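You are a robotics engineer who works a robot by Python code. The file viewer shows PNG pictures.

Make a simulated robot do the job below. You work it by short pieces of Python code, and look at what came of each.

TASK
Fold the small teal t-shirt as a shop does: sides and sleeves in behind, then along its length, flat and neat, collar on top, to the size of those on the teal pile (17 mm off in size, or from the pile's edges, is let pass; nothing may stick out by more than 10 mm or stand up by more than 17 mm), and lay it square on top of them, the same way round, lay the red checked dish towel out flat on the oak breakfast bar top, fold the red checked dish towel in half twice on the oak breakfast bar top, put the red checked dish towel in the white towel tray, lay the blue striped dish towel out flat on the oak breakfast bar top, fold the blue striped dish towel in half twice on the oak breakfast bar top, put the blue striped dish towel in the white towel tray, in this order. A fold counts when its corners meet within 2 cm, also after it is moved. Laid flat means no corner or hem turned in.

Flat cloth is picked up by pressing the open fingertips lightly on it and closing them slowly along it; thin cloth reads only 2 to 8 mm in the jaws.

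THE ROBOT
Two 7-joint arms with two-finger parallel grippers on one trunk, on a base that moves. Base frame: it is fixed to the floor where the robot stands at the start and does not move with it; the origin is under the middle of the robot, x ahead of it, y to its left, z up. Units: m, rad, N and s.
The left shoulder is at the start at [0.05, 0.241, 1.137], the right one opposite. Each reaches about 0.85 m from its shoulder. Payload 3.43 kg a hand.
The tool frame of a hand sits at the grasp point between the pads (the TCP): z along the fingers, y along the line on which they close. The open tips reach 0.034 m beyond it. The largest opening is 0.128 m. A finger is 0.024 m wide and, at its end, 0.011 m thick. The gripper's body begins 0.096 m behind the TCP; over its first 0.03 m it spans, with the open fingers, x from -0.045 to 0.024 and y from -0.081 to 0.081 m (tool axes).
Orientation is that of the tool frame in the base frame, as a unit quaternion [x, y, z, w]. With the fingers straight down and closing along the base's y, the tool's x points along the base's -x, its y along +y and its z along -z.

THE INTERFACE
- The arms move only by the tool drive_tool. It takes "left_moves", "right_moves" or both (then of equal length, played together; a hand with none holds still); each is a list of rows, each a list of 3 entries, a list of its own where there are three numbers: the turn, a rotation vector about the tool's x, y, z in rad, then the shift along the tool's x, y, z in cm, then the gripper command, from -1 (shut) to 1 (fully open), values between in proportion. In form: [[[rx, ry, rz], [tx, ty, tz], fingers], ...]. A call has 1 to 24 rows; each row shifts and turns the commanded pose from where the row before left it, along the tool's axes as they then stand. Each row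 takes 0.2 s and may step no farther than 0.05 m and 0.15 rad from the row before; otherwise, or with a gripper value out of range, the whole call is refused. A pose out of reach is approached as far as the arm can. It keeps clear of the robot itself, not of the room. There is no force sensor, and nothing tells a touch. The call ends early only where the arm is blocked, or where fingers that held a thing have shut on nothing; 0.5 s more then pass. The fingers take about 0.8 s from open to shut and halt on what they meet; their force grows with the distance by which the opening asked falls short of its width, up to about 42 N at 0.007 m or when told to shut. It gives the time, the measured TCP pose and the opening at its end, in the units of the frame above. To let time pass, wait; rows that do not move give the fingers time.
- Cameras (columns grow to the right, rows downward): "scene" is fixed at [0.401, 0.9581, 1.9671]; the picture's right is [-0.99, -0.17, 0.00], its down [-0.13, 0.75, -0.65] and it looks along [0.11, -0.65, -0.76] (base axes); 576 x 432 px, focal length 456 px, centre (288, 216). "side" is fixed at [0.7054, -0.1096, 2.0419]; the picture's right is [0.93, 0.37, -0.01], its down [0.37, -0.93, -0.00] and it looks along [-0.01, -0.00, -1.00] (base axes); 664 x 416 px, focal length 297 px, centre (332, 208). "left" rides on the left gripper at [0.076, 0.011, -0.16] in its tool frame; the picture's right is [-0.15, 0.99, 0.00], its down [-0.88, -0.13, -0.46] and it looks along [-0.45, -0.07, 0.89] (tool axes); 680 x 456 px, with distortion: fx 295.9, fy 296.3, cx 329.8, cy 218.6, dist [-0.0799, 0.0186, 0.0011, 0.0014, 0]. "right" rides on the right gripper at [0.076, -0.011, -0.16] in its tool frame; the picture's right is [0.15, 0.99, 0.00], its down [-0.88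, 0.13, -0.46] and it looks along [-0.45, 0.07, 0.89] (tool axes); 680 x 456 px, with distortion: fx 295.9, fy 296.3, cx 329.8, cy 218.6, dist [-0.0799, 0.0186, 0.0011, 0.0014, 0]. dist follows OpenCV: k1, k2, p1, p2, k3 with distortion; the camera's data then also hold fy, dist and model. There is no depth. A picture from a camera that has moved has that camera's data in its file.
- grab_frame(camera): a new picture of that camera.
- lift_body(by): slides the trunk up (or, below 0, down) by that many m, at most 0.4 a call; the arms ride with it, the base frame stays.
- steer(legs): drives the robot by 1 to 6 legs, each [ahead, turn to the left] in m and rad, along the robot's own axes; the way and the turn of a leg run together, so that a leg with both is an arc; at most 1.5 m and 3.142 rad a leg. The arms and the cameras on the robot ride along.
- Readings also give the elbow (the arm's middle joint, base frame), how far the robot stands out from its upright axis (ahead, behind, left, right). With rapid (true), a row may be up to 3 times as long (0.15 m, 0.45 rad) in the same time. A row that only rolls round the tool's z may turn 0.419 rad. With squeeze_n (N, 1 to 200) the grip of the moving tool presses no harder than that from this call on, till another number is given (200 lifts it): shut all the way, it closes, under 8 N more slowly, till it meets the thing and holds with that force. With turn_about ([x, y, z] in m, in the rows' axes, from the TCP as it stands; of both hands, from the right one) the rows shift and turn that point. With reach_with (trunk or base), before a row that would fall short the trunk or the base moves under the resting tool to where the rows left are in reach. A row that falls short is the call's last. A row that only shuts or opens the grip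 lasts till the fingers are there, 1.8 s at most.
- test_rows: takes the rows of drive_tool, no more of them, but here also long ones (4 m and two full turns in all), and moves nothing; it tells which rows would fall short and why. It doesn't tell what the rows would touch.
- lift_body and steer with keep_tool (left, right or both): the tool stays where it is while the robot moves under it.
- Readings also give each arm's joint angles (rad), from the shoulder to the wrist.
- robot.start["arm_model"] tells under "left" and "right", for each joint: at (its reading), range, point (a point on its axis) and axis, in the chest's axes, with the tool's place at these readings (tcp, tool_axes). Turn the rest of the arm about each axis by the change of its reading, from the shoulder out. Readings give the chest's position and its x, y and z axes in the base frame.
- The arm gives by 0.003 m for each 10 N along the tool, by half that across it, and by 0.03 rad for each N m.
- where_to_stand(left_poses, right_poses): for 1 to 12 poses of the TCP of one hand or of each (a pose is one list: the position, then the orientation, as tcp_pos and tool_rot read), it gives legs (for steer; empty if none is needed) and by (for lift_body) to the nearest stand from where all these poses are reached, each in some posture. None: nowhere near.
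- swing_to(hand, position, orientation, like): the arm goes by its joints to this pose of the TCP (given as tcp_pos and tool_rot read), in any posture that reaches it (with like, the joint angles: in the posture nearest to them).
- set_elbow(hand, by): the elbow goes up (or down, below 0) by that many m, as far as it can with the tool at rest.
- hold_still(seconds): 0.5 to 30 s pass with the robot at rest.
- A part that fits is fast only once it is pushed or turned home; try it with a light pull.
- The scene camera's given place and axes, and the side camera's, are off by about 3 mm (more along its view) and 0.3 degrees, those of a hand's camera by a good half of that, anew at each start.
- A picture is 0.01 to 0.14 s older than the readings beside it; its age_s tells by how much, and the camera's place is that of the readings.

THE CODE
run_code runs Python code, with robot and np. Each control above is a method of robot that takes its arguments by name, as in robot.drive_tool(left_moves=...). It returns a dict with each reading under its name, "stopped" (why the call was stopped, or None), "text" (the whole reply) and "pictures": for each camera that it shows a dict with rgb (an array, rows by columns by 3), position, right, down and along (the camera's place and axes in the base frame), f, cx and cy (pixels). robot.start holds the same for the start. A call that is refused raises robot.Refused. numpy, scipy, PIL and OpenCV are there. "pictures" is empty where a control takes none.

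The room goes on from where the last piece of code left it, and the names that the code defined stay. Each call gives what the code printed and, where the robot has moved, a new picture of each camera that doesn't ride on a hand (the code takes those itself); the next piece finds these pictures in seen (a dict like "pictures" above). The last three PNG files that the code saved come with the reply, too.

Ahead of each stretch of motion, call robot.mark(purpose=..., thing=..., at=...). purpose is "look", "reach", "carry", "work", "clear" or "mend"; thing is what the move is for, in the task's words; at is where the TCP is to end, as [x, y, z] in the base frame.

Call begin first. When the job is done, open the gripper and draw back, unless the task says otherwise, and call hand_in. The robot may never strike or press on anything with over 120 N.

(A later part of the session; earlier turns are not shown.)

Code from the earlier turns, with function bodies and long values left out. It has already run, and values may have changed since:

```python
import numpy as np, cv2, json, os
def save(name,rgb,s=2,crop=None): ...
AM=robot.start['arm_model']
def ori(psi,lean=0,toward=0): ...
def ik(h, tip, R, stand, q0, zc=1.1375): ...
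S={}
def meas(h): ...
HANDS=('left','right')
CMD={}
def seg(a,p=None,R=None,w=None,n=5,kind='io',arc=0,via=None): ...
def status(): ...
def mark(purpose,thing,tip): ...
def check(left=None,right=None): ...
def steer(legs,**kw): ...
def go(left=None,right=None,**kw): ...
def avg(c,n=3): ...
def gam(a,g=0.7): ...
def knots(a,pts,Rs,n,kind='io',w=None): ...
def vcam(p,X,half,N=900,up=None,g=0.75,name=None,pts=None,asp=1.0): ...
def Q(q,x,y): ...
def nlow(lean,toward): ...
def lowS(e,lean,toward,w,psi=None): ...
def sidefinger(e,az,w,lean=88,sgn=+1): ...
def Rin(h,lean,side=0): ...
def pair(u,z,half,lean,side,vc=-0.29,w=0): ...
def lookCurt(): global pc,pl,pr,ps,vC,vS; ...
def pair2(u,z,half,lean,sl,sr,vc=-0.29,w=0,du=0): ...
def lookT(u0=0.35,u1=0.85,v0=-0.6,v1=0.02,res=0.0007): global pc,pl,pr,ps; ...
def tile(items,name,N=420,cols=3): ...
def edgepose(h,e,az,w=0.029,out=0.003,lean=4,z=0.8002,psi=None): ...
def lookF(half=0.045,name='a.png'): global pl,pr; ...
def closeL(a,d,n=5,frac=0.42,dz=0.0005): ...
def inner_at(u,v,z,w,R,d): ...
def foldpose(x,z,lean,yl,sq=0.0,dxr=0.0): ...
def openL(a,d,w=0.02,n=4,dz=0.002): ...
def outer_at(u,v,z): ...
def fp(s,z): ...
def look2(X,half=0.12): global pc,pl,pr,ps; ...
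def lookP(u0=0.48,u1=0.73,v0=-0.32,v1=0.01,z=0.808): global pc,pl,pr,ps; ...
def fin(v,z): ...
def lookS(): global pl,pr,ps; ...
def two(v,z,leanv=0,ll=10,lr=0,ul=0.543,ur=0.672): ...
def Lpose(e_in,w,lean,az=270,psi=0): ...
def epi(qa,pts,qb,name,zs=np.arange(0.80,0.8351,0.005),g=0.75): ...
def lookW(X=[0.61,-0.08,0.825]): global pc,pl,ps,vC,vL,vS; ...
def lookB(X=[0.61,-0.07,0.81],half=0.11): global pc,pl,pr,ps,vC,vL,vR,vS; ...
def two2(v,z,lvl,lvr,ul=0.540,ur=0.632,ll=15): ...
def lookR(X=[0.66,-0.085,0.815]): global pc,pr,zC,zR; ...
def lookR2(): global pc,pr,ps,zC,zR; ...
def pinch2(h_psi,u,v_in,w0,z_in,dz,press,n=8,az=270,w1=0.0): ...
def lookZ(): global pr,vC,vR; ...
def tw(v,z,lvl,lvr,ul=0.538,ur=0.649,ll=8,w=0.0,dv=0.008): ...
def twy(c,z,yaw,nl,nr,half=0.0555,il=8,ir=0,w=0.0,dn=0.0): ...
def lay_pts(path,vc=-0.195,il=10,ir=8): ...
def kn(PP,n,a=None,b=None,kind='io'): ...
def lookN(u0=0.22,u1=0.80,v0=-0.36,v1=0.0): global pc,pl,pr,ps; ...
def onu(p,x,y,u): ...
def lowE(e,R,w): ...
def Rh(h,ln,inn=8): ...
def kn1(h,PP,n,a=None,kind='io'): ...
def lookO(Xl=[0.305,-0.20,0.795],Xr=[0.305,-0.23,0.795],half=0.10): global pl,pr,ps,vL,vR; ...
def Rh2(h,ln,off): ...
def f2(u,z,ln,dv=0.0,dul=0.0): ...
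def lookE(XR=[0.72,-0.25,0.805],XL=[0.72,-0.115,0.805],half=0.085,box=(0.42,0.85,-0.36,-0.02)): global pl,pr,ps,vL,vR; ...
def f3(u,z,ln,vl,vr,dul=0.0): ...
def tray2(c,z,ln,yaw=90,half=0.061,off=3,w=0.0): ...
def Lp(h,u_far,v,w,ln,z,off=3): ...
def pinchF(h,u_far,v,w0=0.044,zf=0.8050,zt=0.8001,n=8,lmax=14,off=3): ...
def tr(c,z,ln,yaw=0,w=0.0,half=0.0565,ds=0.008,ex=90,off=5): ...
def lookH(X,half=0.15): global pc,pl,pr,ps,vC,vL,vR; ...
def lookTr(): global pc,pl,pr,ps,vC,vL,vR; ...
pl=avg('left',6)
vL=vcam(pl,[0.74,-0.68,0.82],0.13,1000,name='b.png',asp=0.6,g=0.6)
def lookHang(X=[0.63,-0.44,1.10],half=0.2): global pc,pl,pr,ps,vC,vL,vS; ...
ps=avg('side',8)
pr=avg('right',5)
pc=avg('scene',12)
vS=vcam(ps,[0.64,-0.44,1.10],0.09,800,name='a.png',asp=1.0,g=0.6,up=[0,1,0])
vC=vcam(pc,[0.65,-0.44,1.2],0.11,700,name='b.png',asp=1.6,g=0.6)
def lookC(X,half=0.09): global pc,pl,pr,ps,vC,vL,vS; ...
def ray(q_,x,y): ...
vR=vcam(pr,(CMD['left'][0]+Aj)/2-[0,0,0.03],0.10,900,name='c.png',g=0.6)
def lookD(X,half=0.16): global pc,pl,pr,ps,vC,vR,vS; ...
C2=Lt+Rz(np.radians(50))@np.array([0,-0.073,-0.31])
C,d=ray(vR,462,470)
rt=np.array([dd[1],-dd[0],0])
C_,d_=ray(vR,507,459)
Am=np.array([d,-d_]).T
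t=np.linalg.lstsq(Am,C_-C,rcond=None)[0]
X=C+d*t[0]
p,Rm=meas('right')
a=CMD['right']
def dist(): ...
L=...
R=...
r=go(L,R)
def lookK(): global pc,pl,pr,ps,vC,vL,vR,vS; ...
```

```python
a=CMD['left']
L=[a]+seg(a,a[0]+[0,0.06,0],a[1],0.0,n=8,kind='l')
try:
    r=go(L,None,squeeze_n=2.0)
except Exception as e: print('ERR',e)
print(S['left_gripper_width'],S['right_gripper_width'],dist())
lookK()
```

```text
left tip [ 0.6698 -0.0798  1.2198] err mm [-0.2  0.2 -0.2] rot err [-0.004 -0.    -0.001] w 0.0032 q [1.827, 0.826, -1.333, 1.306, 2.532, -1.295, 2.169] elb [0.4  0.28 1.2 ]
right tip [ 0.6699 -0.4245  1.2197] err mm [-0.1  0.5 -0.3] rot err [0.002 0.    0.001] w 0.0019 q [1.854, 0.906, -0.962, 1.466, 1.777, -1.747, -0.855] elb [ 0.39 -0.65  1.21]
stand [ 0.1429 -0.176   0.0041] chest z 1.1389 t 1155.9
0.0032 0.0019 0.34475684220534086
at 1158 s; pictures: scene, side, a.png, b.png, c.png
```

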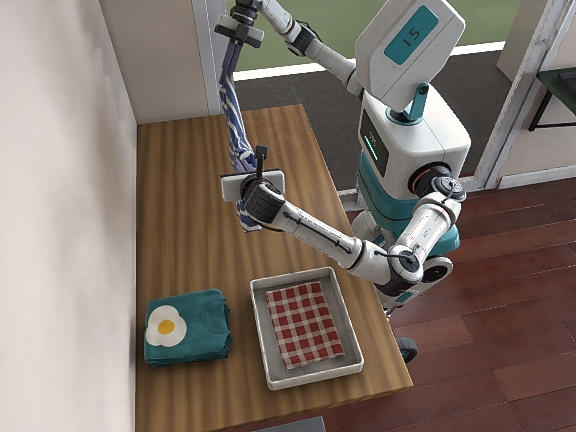

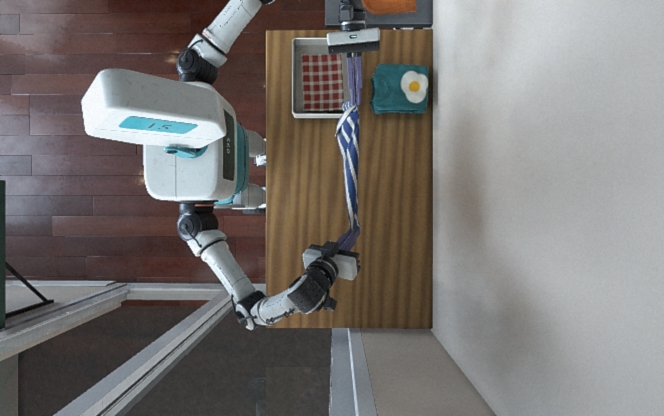

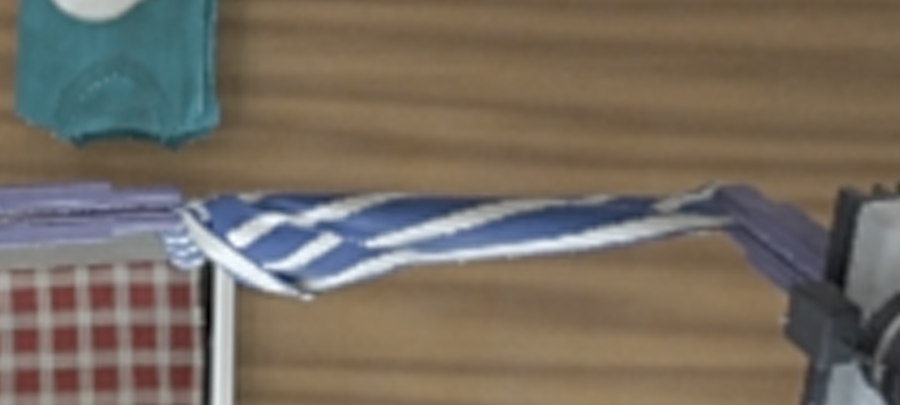

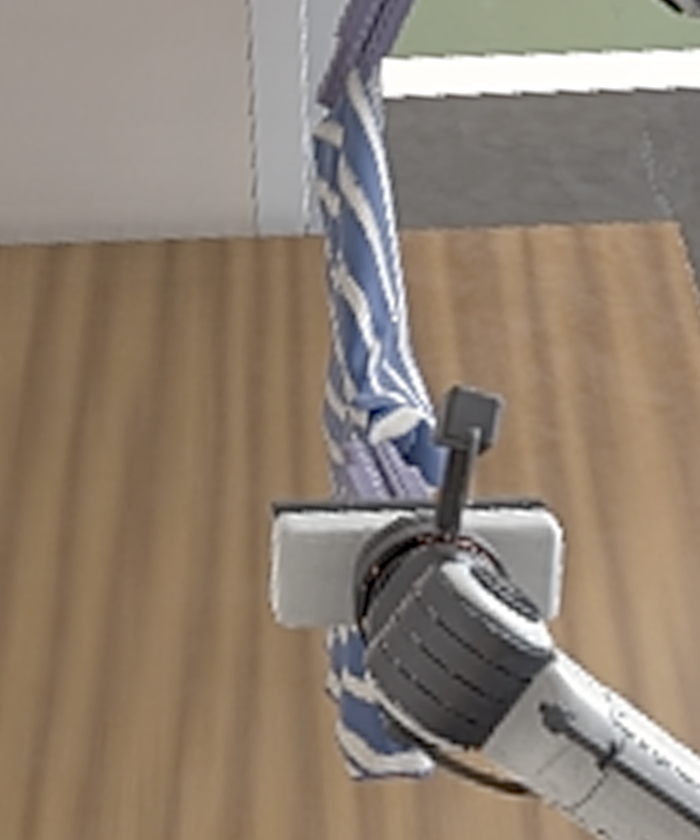

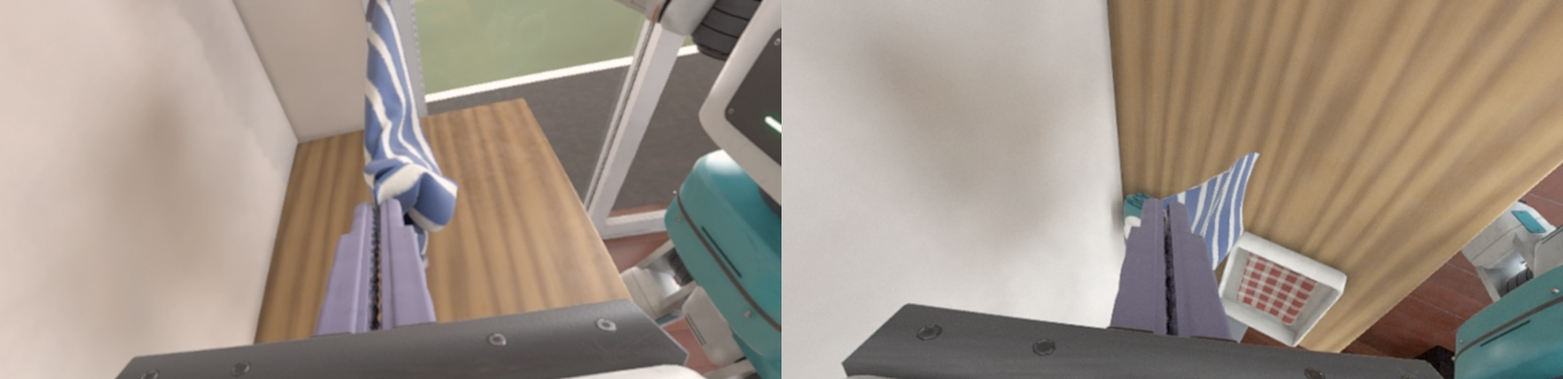

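```python
b=CMD['right']
R=seg(b,b[0]+[0,-0.03,0],b[1],0.0,n=6,kind='l')
try:
    r=go(None,R)
except Exception as e: print('ERR',e)
print(S['left_gripper_width'],S['right_gripper_width'],dist())
lookK()
```

```text
left tip [ 0.6693 -0.082   1.2199] err mm [-0.7 -2.  -0.1] rot err [-0.005 -0.    -0.005] w 0.0032 q [1.826, 0.824, -1.333, 1.309, 2.534, -1.29, 2.171] elb [0.41 0.28 1.2 ]
right tip [ 0.6698 -0.4534  1.219 ] err mm [-0.2  1.6 -1. ] rot err [ 0.002 -0.     0.003] w 0.0019 q [1.845, 0.944, -0.944, 1.422, 1.78, -1.773, -0.93] elb [ 0.38 -0.66  1.2 ]
stand [ 0.1428 -0.176   0.0041] chest z 1.1389 t 1159.4
0.0032 0.0019 0.37138092554940944
at 1161 s; pictures: scene, side, a.png, b.png, c.png
```

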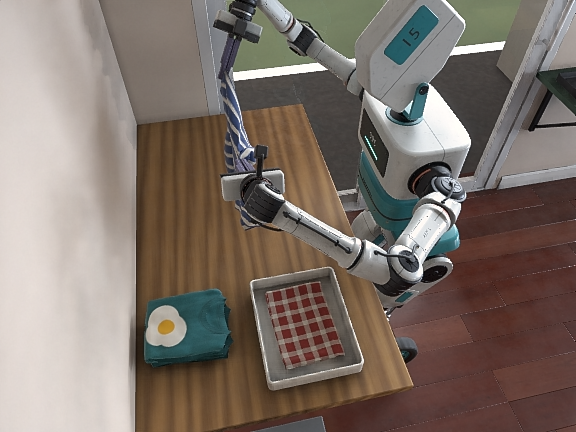

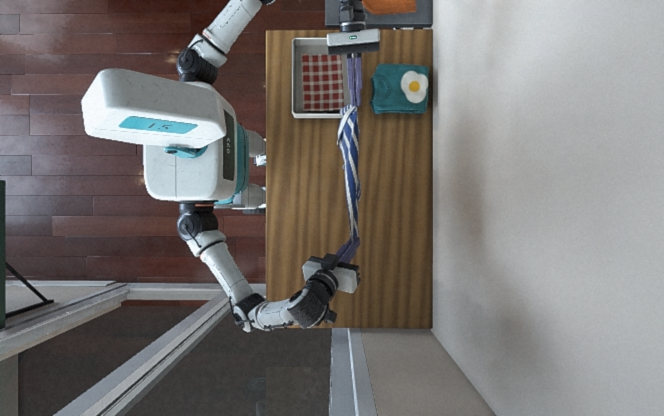

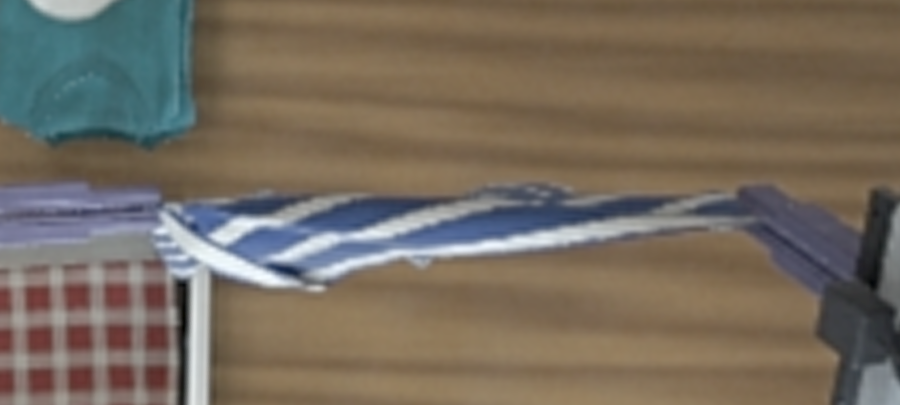

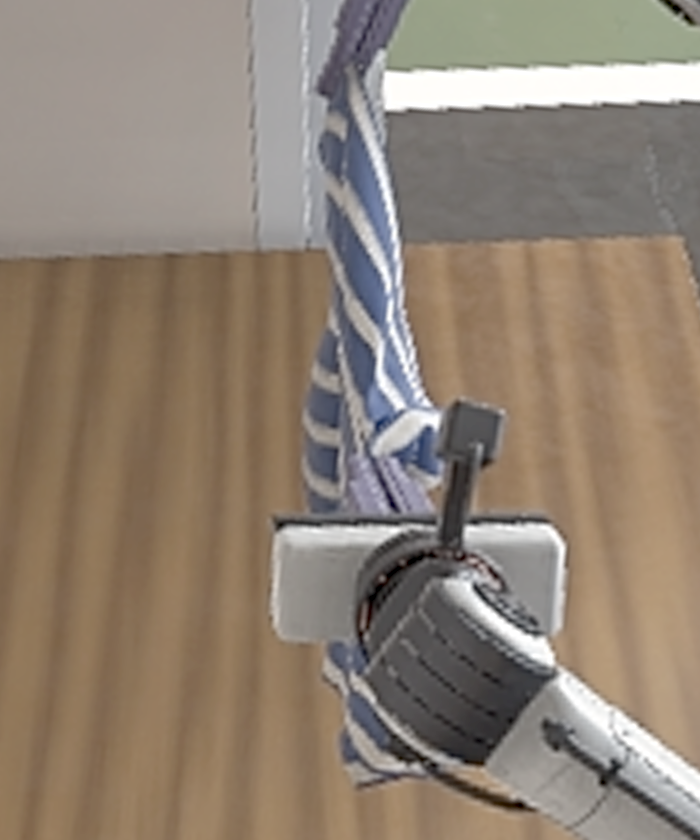

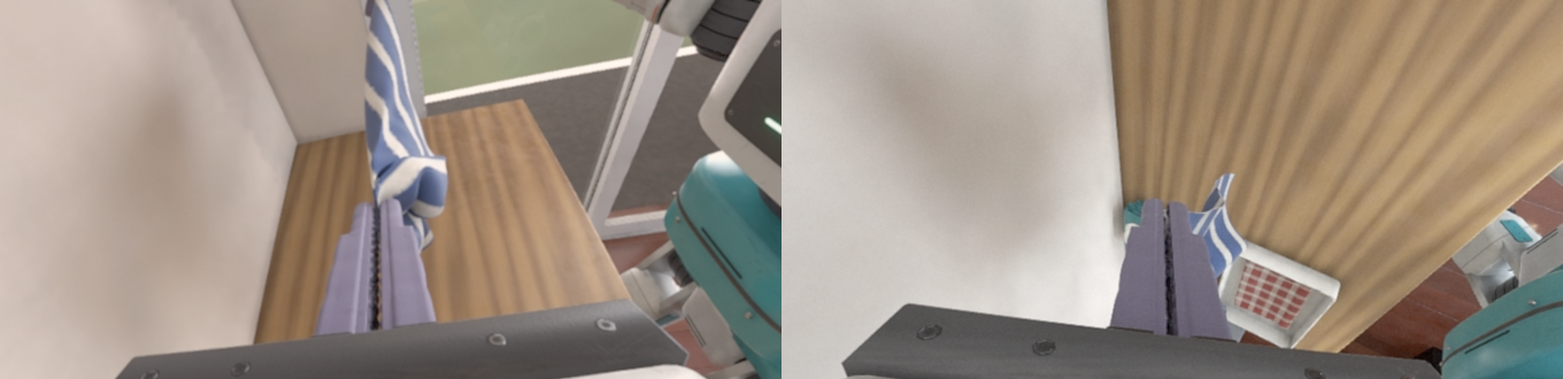

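```python
a=CMD['left']
L=[a,a]+seg(a,a[0]+[0,0.008,0],a[1],0.0,n=4,kind='l')
try:
    r=go(L,None,squeeze_n=1.0)
except Exception as e: print('ERR',e)
print(S['left_gripper_width'],S['right_gripper_width'],dist())
lookK()
```

```text
left tip [ 0.6698 -0.0738  1.2201] err mm [-0.2 -1.8  0.1] rot err [-0.005 -0.    -0.005] w 0.003 q [1.822, 0.833, -1.326, 1.297, 2.534, -1.309, 2.161] elb [0.4  0.28 1.2 ]
right tip [ 0.6698 -0.4539  1.2192] err mm [-0.2  1.1 -0.8] rot err [ 0.002 -0.     0.003] w 0.0019 q [1.847, 0.944, -0.944, 1.421, 1.78, -1.775, -0.93] elb [ 0.38 -0.66  1.2 ]
stand [ 0.1428 -0.176   0.0041] chest z 1.1389 t 1162.2
0.003 0.0019 0.38008818461998867
at 1164 s; pictures: scene, side, a.png, b.png, c.png
```

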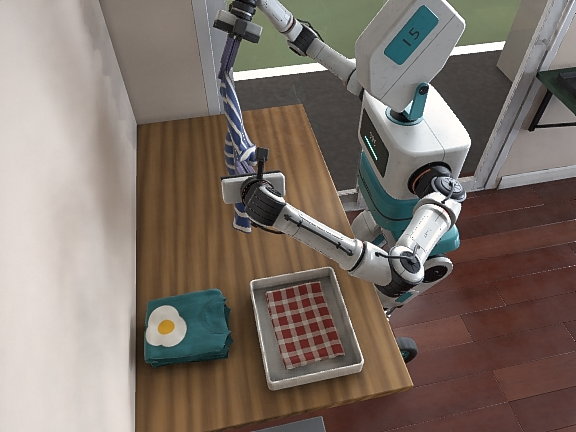

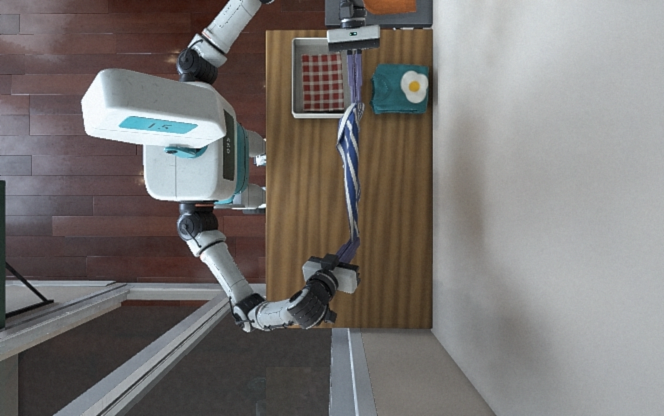

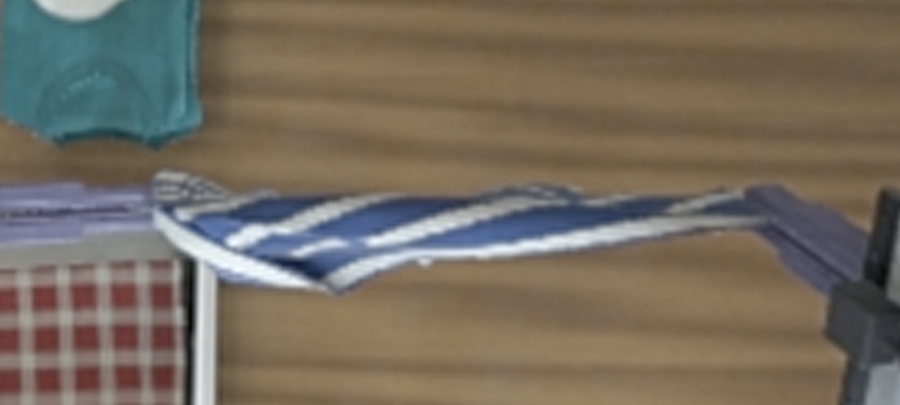

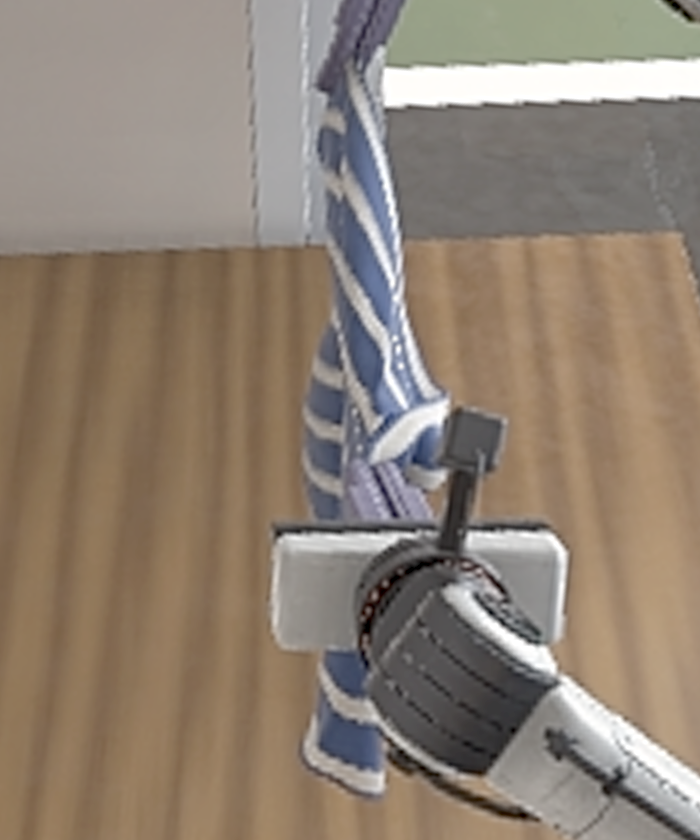

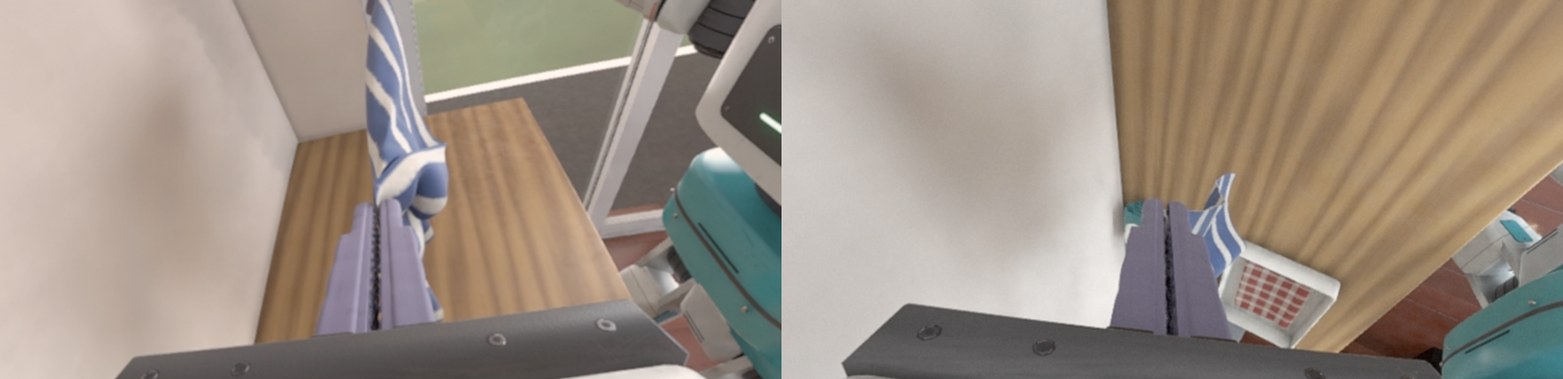

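```python
b=CMD['right']
R=seg(b,b[0]+[0,-0.014,0],b[1],0.0,n=5,kind='l')
try:
    r=go(None,R)
except Exception as e: print('ERR',e)
print(S['left_gripper_width'],S['right_gripper_width'],dist())
lookK()
```

```text
left tip [ 0.6703 -0.072   1.22  ] err mm [ 0.3  0.  -0. ] rot err [-0.001 -0.001 -0.002] w 0.0025 q [1.826, 0.834, -1.328, 1.293, 2.532, -1.314, 2.162] elb [0.4  0.28 1.2 ]
right tip [ 0.6692 -0.4693  1.2191] err mm [-0.8 -0.3 -0.9] rot err [0.002 0.    0.001] w 0.0019 q [1.845, 0.963, -0.937, 1.398, 1.78, -1.791, -0.967] elb [ 0.37 -0.66  1.2 ]
stand [ 0.1428 -0.176   0.0041] chest z 1.1389 t 1165.2
0.0025 0.0019 0.3973487686680404
at 1168 s; pictures: scene, side, a.png, b.png, c.png
```

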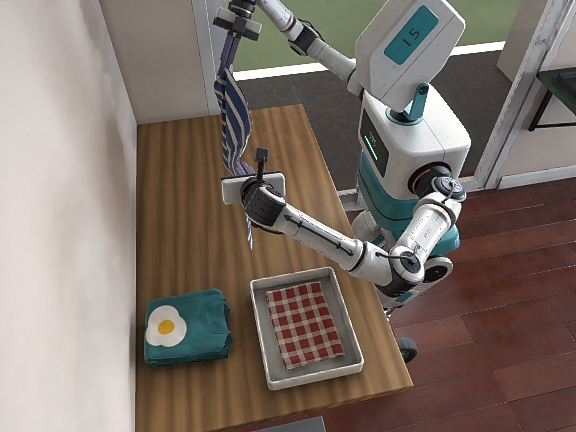

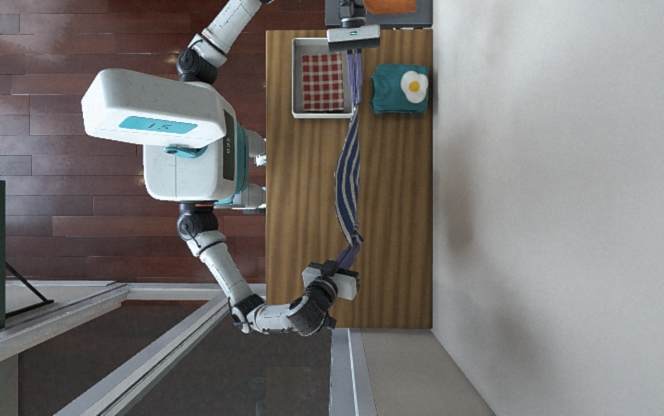

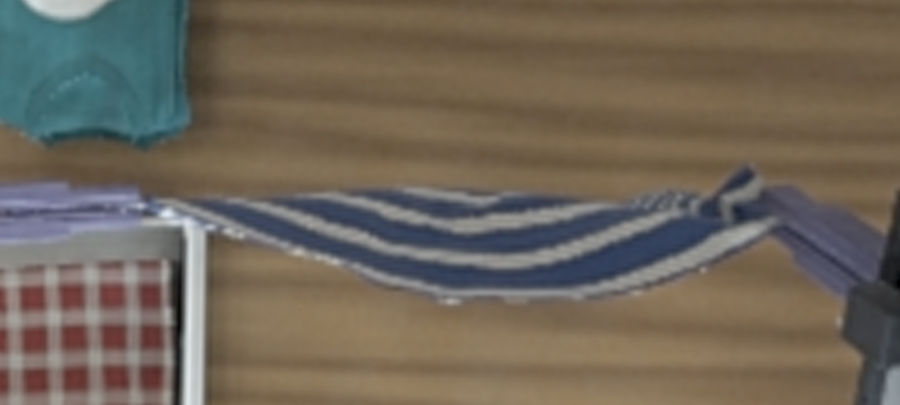

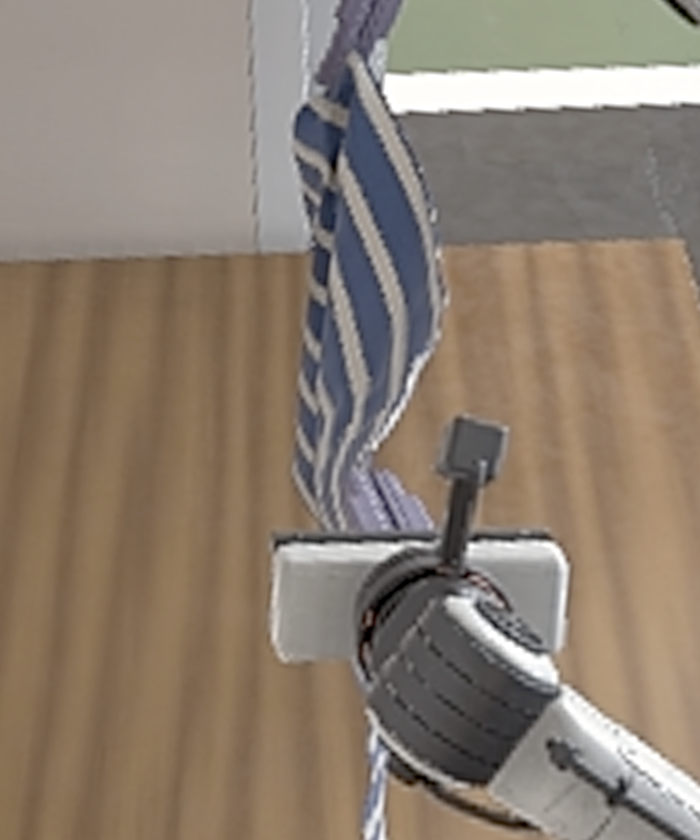

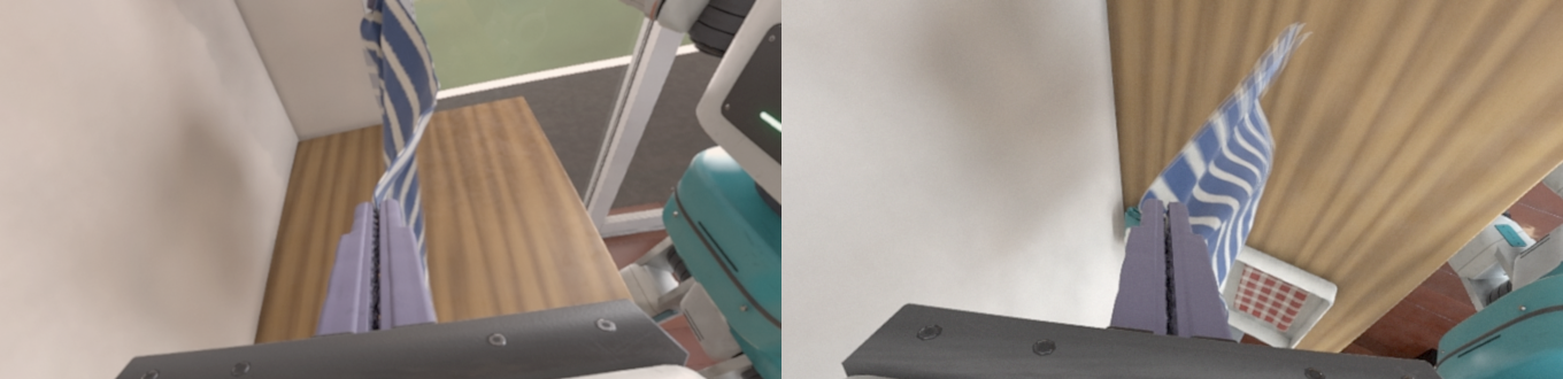

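```python
def Rout(lean,side):
    d=np.array([np.tan(np.radians(lean)),np.tan(np.radians(side))])
    return ori(90,np.degrees(np.arctan(np.linalg.norm(d))),np.degrees(np.arctan2(d[1],d[0])))
def cur(u,z,lean,half=0.2125,vc=-0.275,du=0,dz=0,sl=24,sr=6):
    return [(np.array([u,vc+half,z]),Rin('left',lean,sl),0.0),(np.array([u+du,vc-half,z+dz]),Rout(lean,sr),0.0)]
L=[CMD['left']]*2;R=[CMD['right']]*2
l,r_=kn([cur(0.765,1.165,24,0.2125,dz=-0.02)],12)
L+=l;R+=r_
print(check(L,R))
r=go(L,R,squeeze_n=200)
robot.hold_still(seconds=0.8)
lookK();print(dist())
```

```text
every row is in reach
left tip [ 0.765  -0.062   1.1648] err mm [ 0.   0.5 -0.2] rot err [-0.003 -0.002  0.003] w 0.0017 q [2.091, 0.506, -1.621, 1.127, 1.97, -1.382, 2.248] elb [0.43 0.2  1.28]
right tip [ 0.765  -0.4875  1.1446] err mm [-0.  -0.  -0.4] rot err [-0.003 -0.001 -0.001] w 0.0019 q [1.845, 0.703, -1.148, 1.14, 1.414, -1.782, -1.145] elb [ 0.43 -0.61  1.21]
stand [ 0.1428 -0.176   0.0041] chest z 1.1388 t 1171.7
0.4259843584656621
at 1174 s; pictures: scene, side, a.png, b.png, c.png
```

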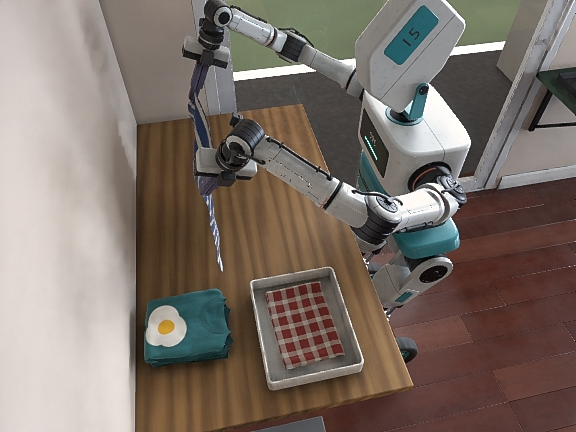

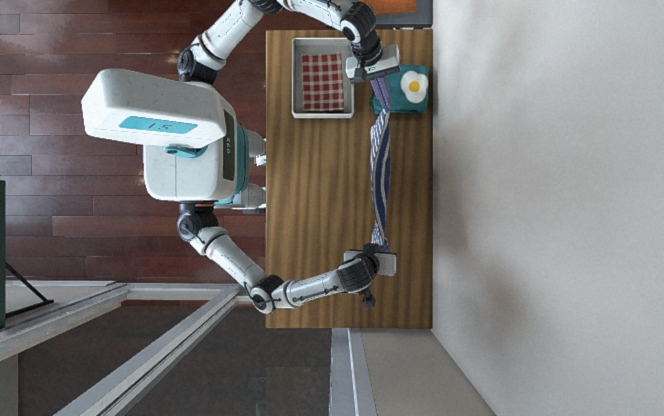

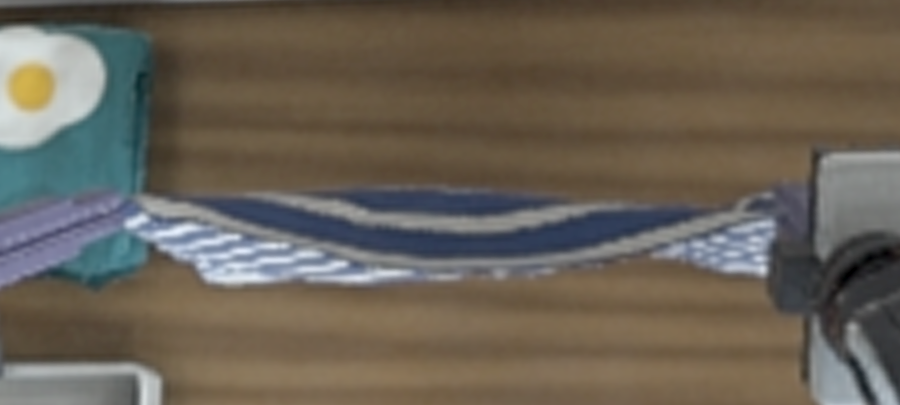

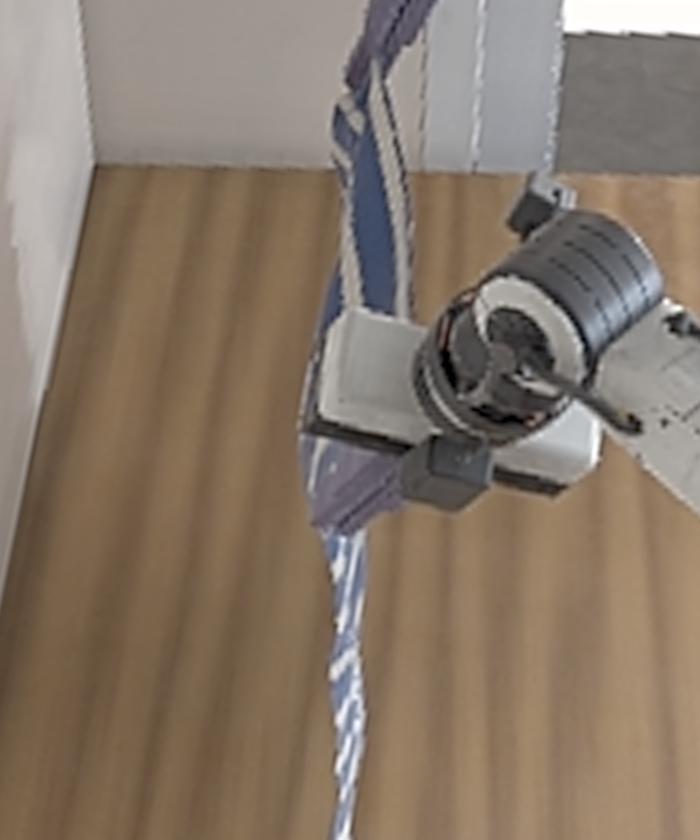

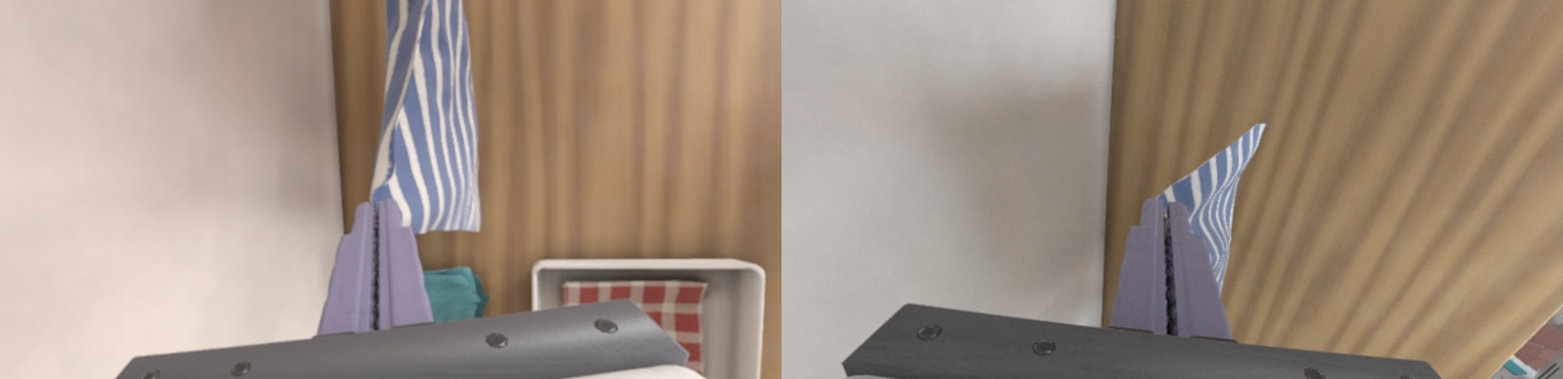

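```python
status()
lookK()
```

```text
left tip [ 0.765  -0.062   1.1648] err mm [ 0.   0.5 -0.2] rot err [-0.003 -0.002  0.003] w 0.0017 q [2.091, 0.506, -1.621, 1.127, 1.97, -1.382, 2.248] elb [0.43 0.2  1.28]
right tip [ 0.765  -0.4875  1.1446] err mm [-0.  -0.  -0.4] rot err [-0.003 -0.001 -0.001] w 0.0019 q [1.845, 0.703, -1.148, 1.14, 1.414, -1.782, -1.145] elb [ 0.43 -0.61  1.21]
stand [ 0.1428 -0.176   0.0041] chest z 1.1388 t 1171.7
at 1174 s; pictures: a.png, b.png, c.png
```

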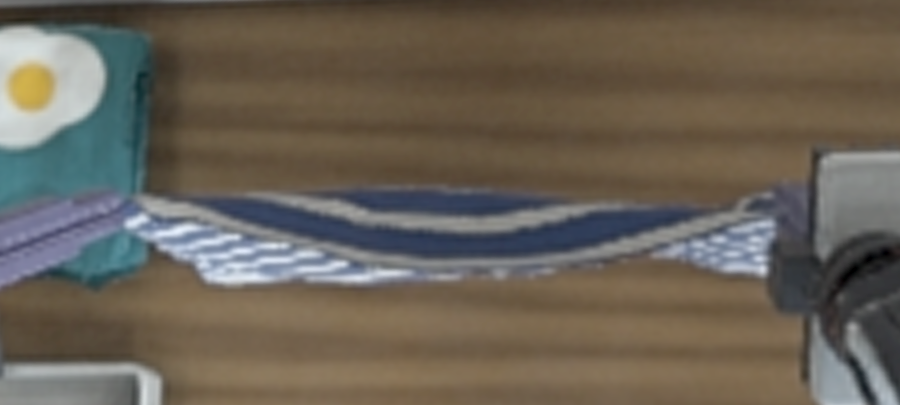

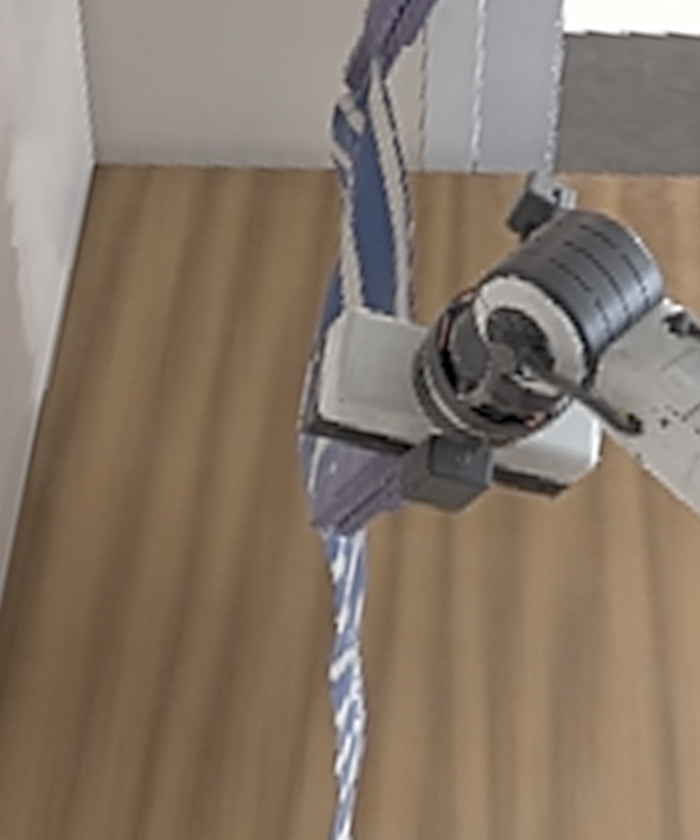

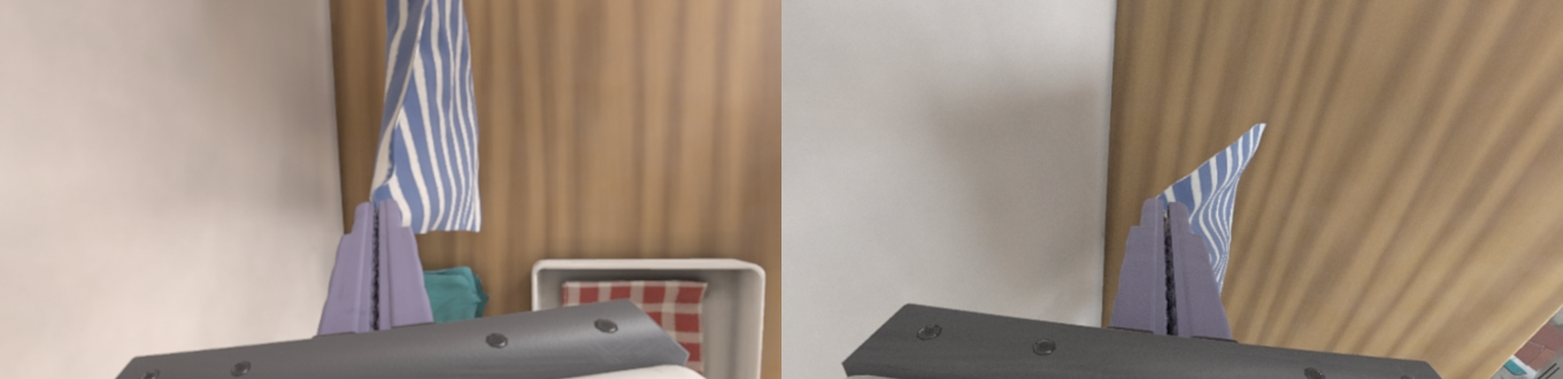

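```python
mark('carry','blue striped dish towel',[0.35,-0.057,0.812])
L,R=kn([cur(0.762,1.125,24,0.2165,dz=-0.02),cur(0.70,1.06,24,0.2175,dz=-0.02),cur(0.60,0.965,24,0.2175,du=0.005,dz=-0.018)],14)
print(check(L,R))
go(L,R);status()
lookT(0.3,0.9,-0.58,0.02)
```

```text
every row is in reach
left tip [ 0.6007 -0.0578  0.9644] err mm [ 0.7 -0.3 -0.6] rot err [-0.     0.001 -0.001] w 0.0017 q [1.977, 0.988, -1.836, 2.19, 1.564, -0.99, 2.808] elb [0.36 0.31 1.21]
right tip [ 0.6051 -0.4925  0.9467] err mm [ 0.1  0.  -0.3] rot err [ 0.    -0.002 -0.001] w 0.0019 q [1.395, 1.353, -1.183, 2.159, 1.424, -1.408, -0.763] elb [ 0.28 -0.72  1.13]
stand [ 0.1428 -0.176   0.0041] chest z 1.1382 t 1177.2
left tip [ 0.6007 -0.0578  0.9644] err mm [ 0.7 -0.3 -0.6] rot err [-0.     0.001 -0.001] w 0.0017 q [1.977, 0.988, -1.836, 2.19, 1.564, -0.99, 2.808] elb [0.36 0.31 1.21]
right tip [ 0.6051 -0.4925  0.9467] err mm [ 0.1  0.  -0.3] rot err [ 0.    -0.002 -0.001] w 0.0019 q [1.395, 1.353, -1.183, 2.159, 1.424, -1.408, -0.763] elb [ 0.28 -0.72  1.13]
stand [ 0.1428 -0.176   0.0041] chest z 1.1382 t 1177.2
at 1178 s; pictures: scene, side, a.png, b.png, c.png
```

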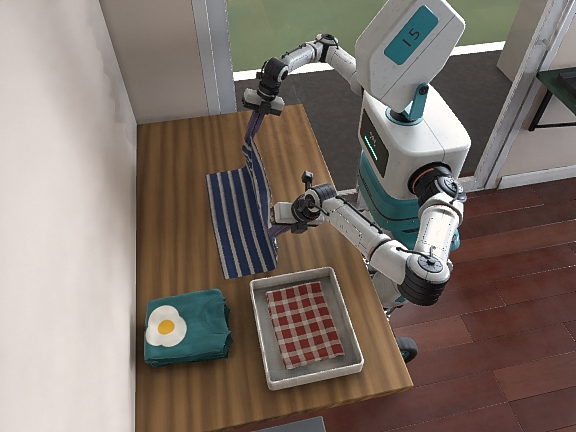

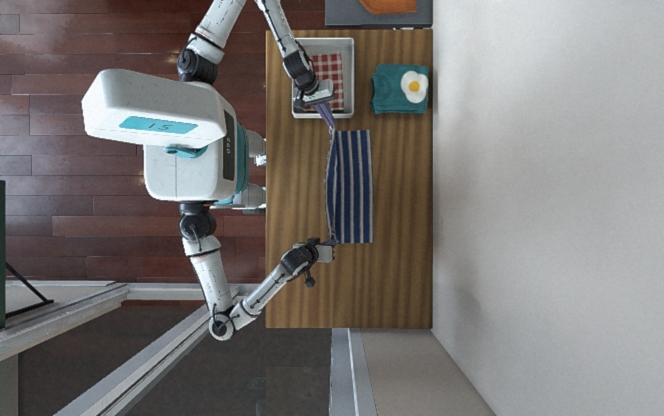

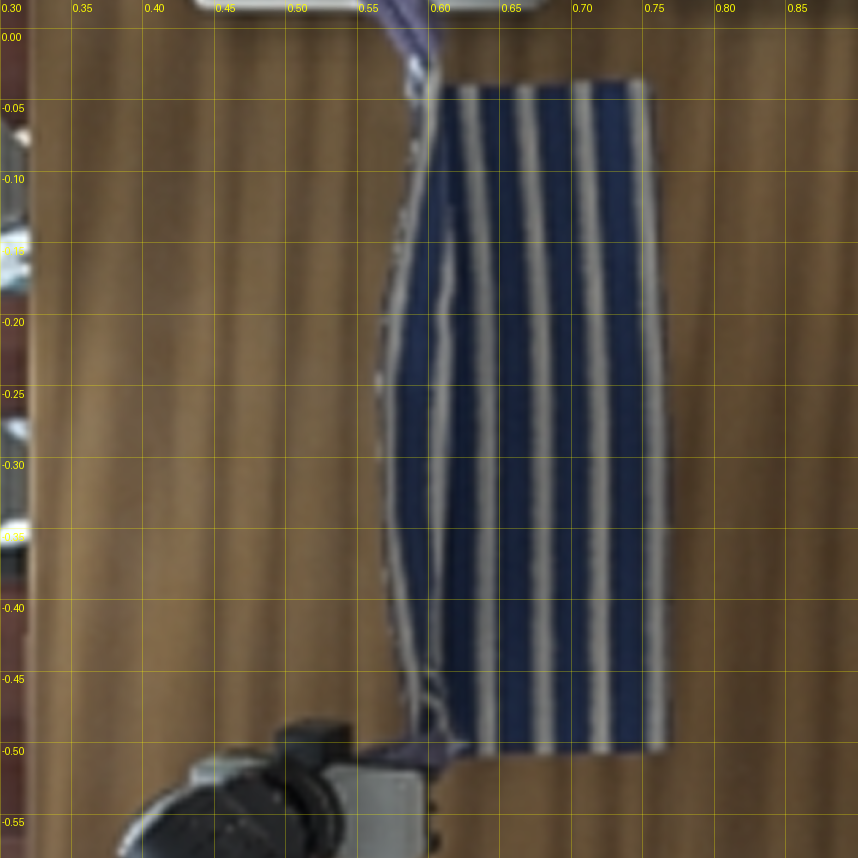

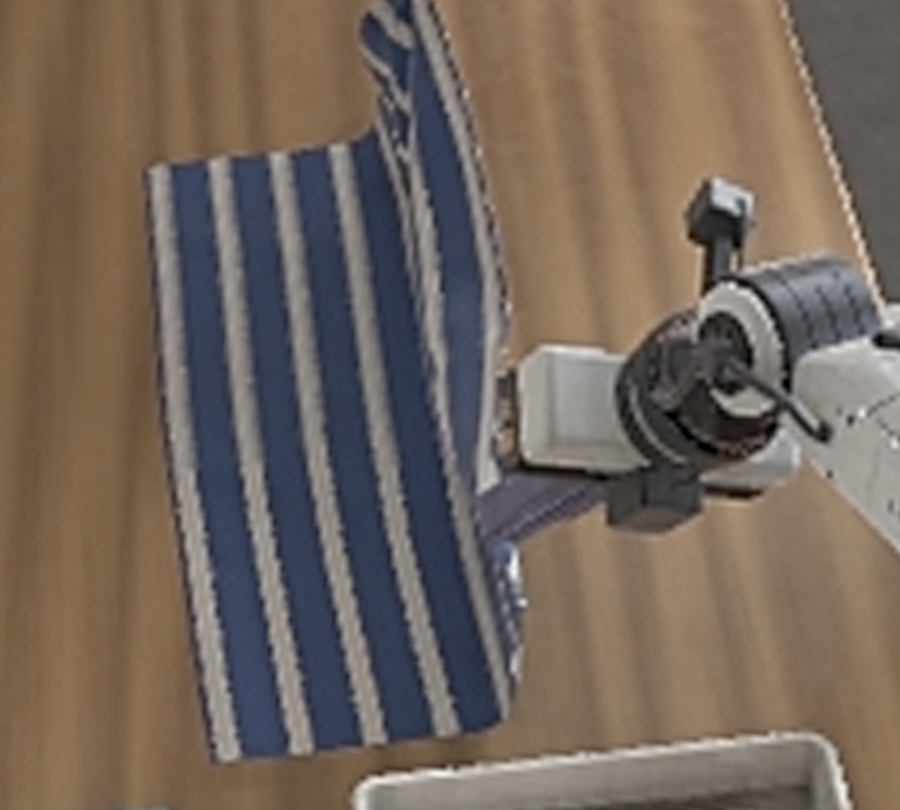

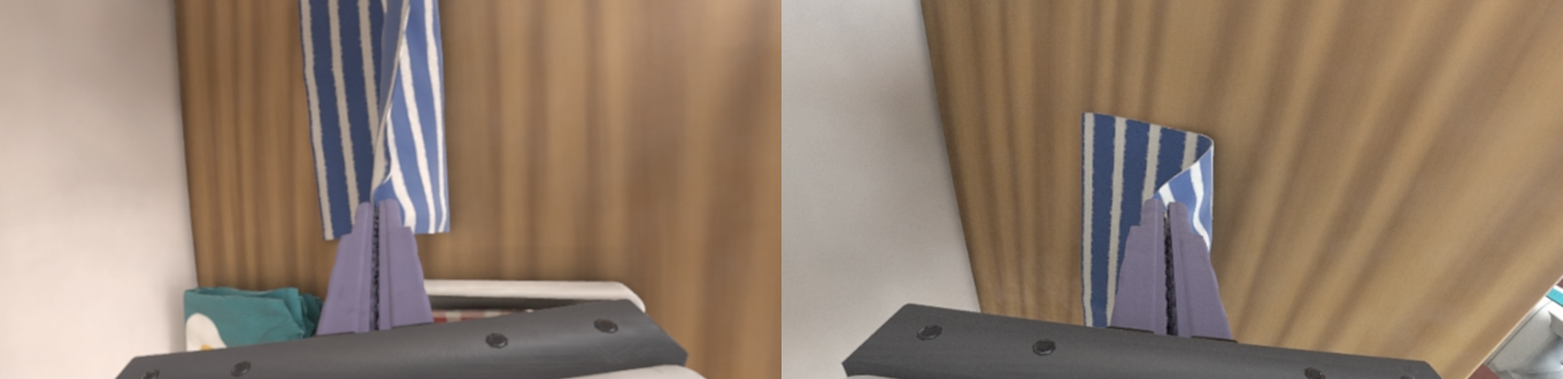

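```python
print(np.array(AM['left']['range']))
for bu in [-0.03,-0.07,-0.10]:
    st=(bu,-0.176,0.004)
    for (u,z,ln,sl) in [(0.6,0.965,24,24),(0.46,0.86,24,20),(0.35,0.812,24,12),(0.35,0.812,15,12),(0.31,0.812,15,5)]:
        P=cur(u,z,ln,0.2175,du=0.02,sl=sl)
        o=[]
        for h,p in zip(HANDS,P):
            q,e,el=ik(h,p[0],p[1],st,np.array(S[h+'_joint angles']))
            o.append((q.round(2).tolist(),round(e,3)))
        print(bu,u,z,ln,o)
```

```text
[[-1.1519  2.9671]
 [-0.4014  2.5656]
 [-2.5656  2.5656]
 [ 0.0349  2.5133]
 [-2.8623  2.8623]
 [-2.0071  2.0071]
 [-3.002   3.002 ]]
-0.03 0.6 0.965 24 [([1.8, 0.66, -1.74, 1.45, 1.76, -1.0, 2.34], np.float64(0.0)), ([1.52, 0.84, -1.25, 1.33, 1.36, -1.42, -1.1], np.float64(0.0))]
-0.03 0.46 0.86 24 [([1.76, 0.86, -1.95, 2.09, 1.24, -0.87, 2.92], np.float64(0.0)), ([1.24, 1.25, -1.29, 1.99, 1.25, -1.21, -0.8], np.float64(0.0))]
-0.03 0.35 0.812 24 [([0.84, 0.84, -1.19, 2.44, 0.74, -1.54, 2.98], np.float64(0.0)), ([1.12, 1.53, -1.44, 2.35, 1.04, -1.02, -0.61], np.float64(0.0))]
-0.03 0.35 0.812 15 [([1.11, 0.86, -1.35, 2.32, 1.04, -1.42, 2.98], np.float64(0.0)), ([1.16, 1.43, -1.38, 2.23, 1.27, -1.18, -0.73], np.float64(0.0))]
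-0.03 0.31 0.812 15 [([0.77, 0.66, -1.06, 2.43, 0.85, -1.86, 2.98], np.float64(0.0)), ([1.15, 1.54, -1.42, 2.36, 1.23, -1.14, -0.69], np.float64(0.0))]
-0.07 0.6 0.965 24 [([1.75, 0.55, -1.7, 1.22, 1.8, -1.04, 2.21], np.float64(0.0)), ([1.55, 0.7, -1.26, 1.08, 1.36, -1.4, -1.22], np.float64(0.0))]
-0.07 0.46 0.86 24 [([1.76, 0.8, -1.94, 1.93, 1.34, -0.84, 2.8], np.float64(0.0)), ([1.26, 1.14, -1.29, 1.83, 1.26, -1.22, -0.87], np.float64(0.0))]
-0.07 0.35 0.812 24 [([1.06, 0.85, -1.35, 2.3, 0.83, -1.4, 2.98], np.float64(0.0)), ([1.12, 1.42, -1.39, 2.22, 1.09, -1.06, -0.66], np.float64(0.0))]
-0.07 0.35 0.812 15 [([1.45, 0.84, -1.69, 2.18, 1.16, -1.19, 2.98], np.float64(0.0)), ([1.17, 1.32, -1.35, 2.09, 1.29, -1.21, -0.78], np.float64(0.0))]
-0.07 0.31 0.812 15 [([0.99, 0.71, -1.22, 2.29, 0.96, -1.69, 2.98], np.float64(0.0)), ([1.16, 1.43, -1.38, 2.23, 1.27, -1.18, -0.73], np.float64(0.0))]
-0.1 0.6 0.965 24 [([1.71, 0.46, -1.66, 1.02, 1.83, -1.07, 2.09], np.float64(0.0)), ([1.58, 0.58, -1.27, 0.84, 1.36, -1.37, -1.33], np.float64(0.0))]
-0.1 0.46 0.86 24 [([1.74, 0.75, -1.93, 1.8, 1.42, -0.82, 2.7], np.float64(0.0)), ([1.28, 1.06, -1.29, 1.7, 1.27, -1.22, -0.92], np.float64(0.0))]
-0.1 0.35 0.812 24 [([1.23, 0.84, -1.5, 2.2, 0.91, -1.28, 2.98], np.float64(0.0)), ([1.13, 1.34, -1.37, 2.11, 1.12, -1.08, -0.71], np.float64(0.0))]
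-0.1 0.35 0.812 15 [([1.73, 0.75, -2.0, 2.07, 1.29, -0.98, 2.97], np.float64(0.0)), ([1.19, 1.24, -1.34, 1.97, 1.31, -1.23, -0.82], np.float64(0.0))]
-0.1 0.31 0.812 15 [([1.19, 0.73, -1.4, 2.19, 1.05, -1.54, 2.98], np.float64(0.0)), ([1.17, 1.35, -1.36, 2.12, 1.29, -1.21, -0.77], np.float64(0.0))]
at 1178 s; pictures: none, as the robot has not moved
```

```python
steer([[-0.245,0]],keep_tool='both')
L,R=kn([cur(0.48,0.885,22,0.2185,du=0.018,dz=-0.010),cur(0.39,0.832,20,0.219,du=0.025,dz=-0.004,sl=22)],12)
print(check(L,R))
go(L,R);status()
lookT(0.25,0.85,-0.58,0.02)
```

```text
every row is in reach
left tip [ 0.3897 -0.0561  0.8319] err mm [-0.3 -0.1 -0.1] rot err [-0.001 -0.002  0.002] w 0.0017 q [1.665, 0.88, -1.93, 1.986, 1.332, -0.808, 2.772] elb [0.16 0.29 1.16]
right tip [ 0.4144 -0.4941  0.8279] err mm [-0.6 -0.1 -0.1] rot err [-0.002 -0.     0.001] w 0.0019 q [1.199, 1.148, -1.309, 1.855, 1.255, -1.206, -0.855] elb [ 0.08 -0.7   1.09]
stand [-0.1091 -0.1795 -0.0019] chest z 1.1417 t 1186.7
left tip [ 0.3897 -0.0561  0.8319] err mm [-0.3 -0.1 -0.1] rot err [-0.001 -0.002  0.002] w 0.0017 q [1.665, 0.88, -1.93, 1.986, 1.332, -0.808, 2.772] elb [0.16 0.29 1.16]
right tip [ 0.4144 -0.4941  0.8279] err mm [-0.6 -0.1 -0.1] rot err [-0.002 -0.     0.001] w 0.0019 q [1.199, 1.148, -1.309, 1.855, 1.255, -1.206, -0.855] elb [ 0.08 -0.7   1.09]
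stand [-0.1091 -0.1795 -0.0019] chest z 1.1417 t 1186.7
at 1187 s; pictures: scene, side, a.png, b.png, c.png
```

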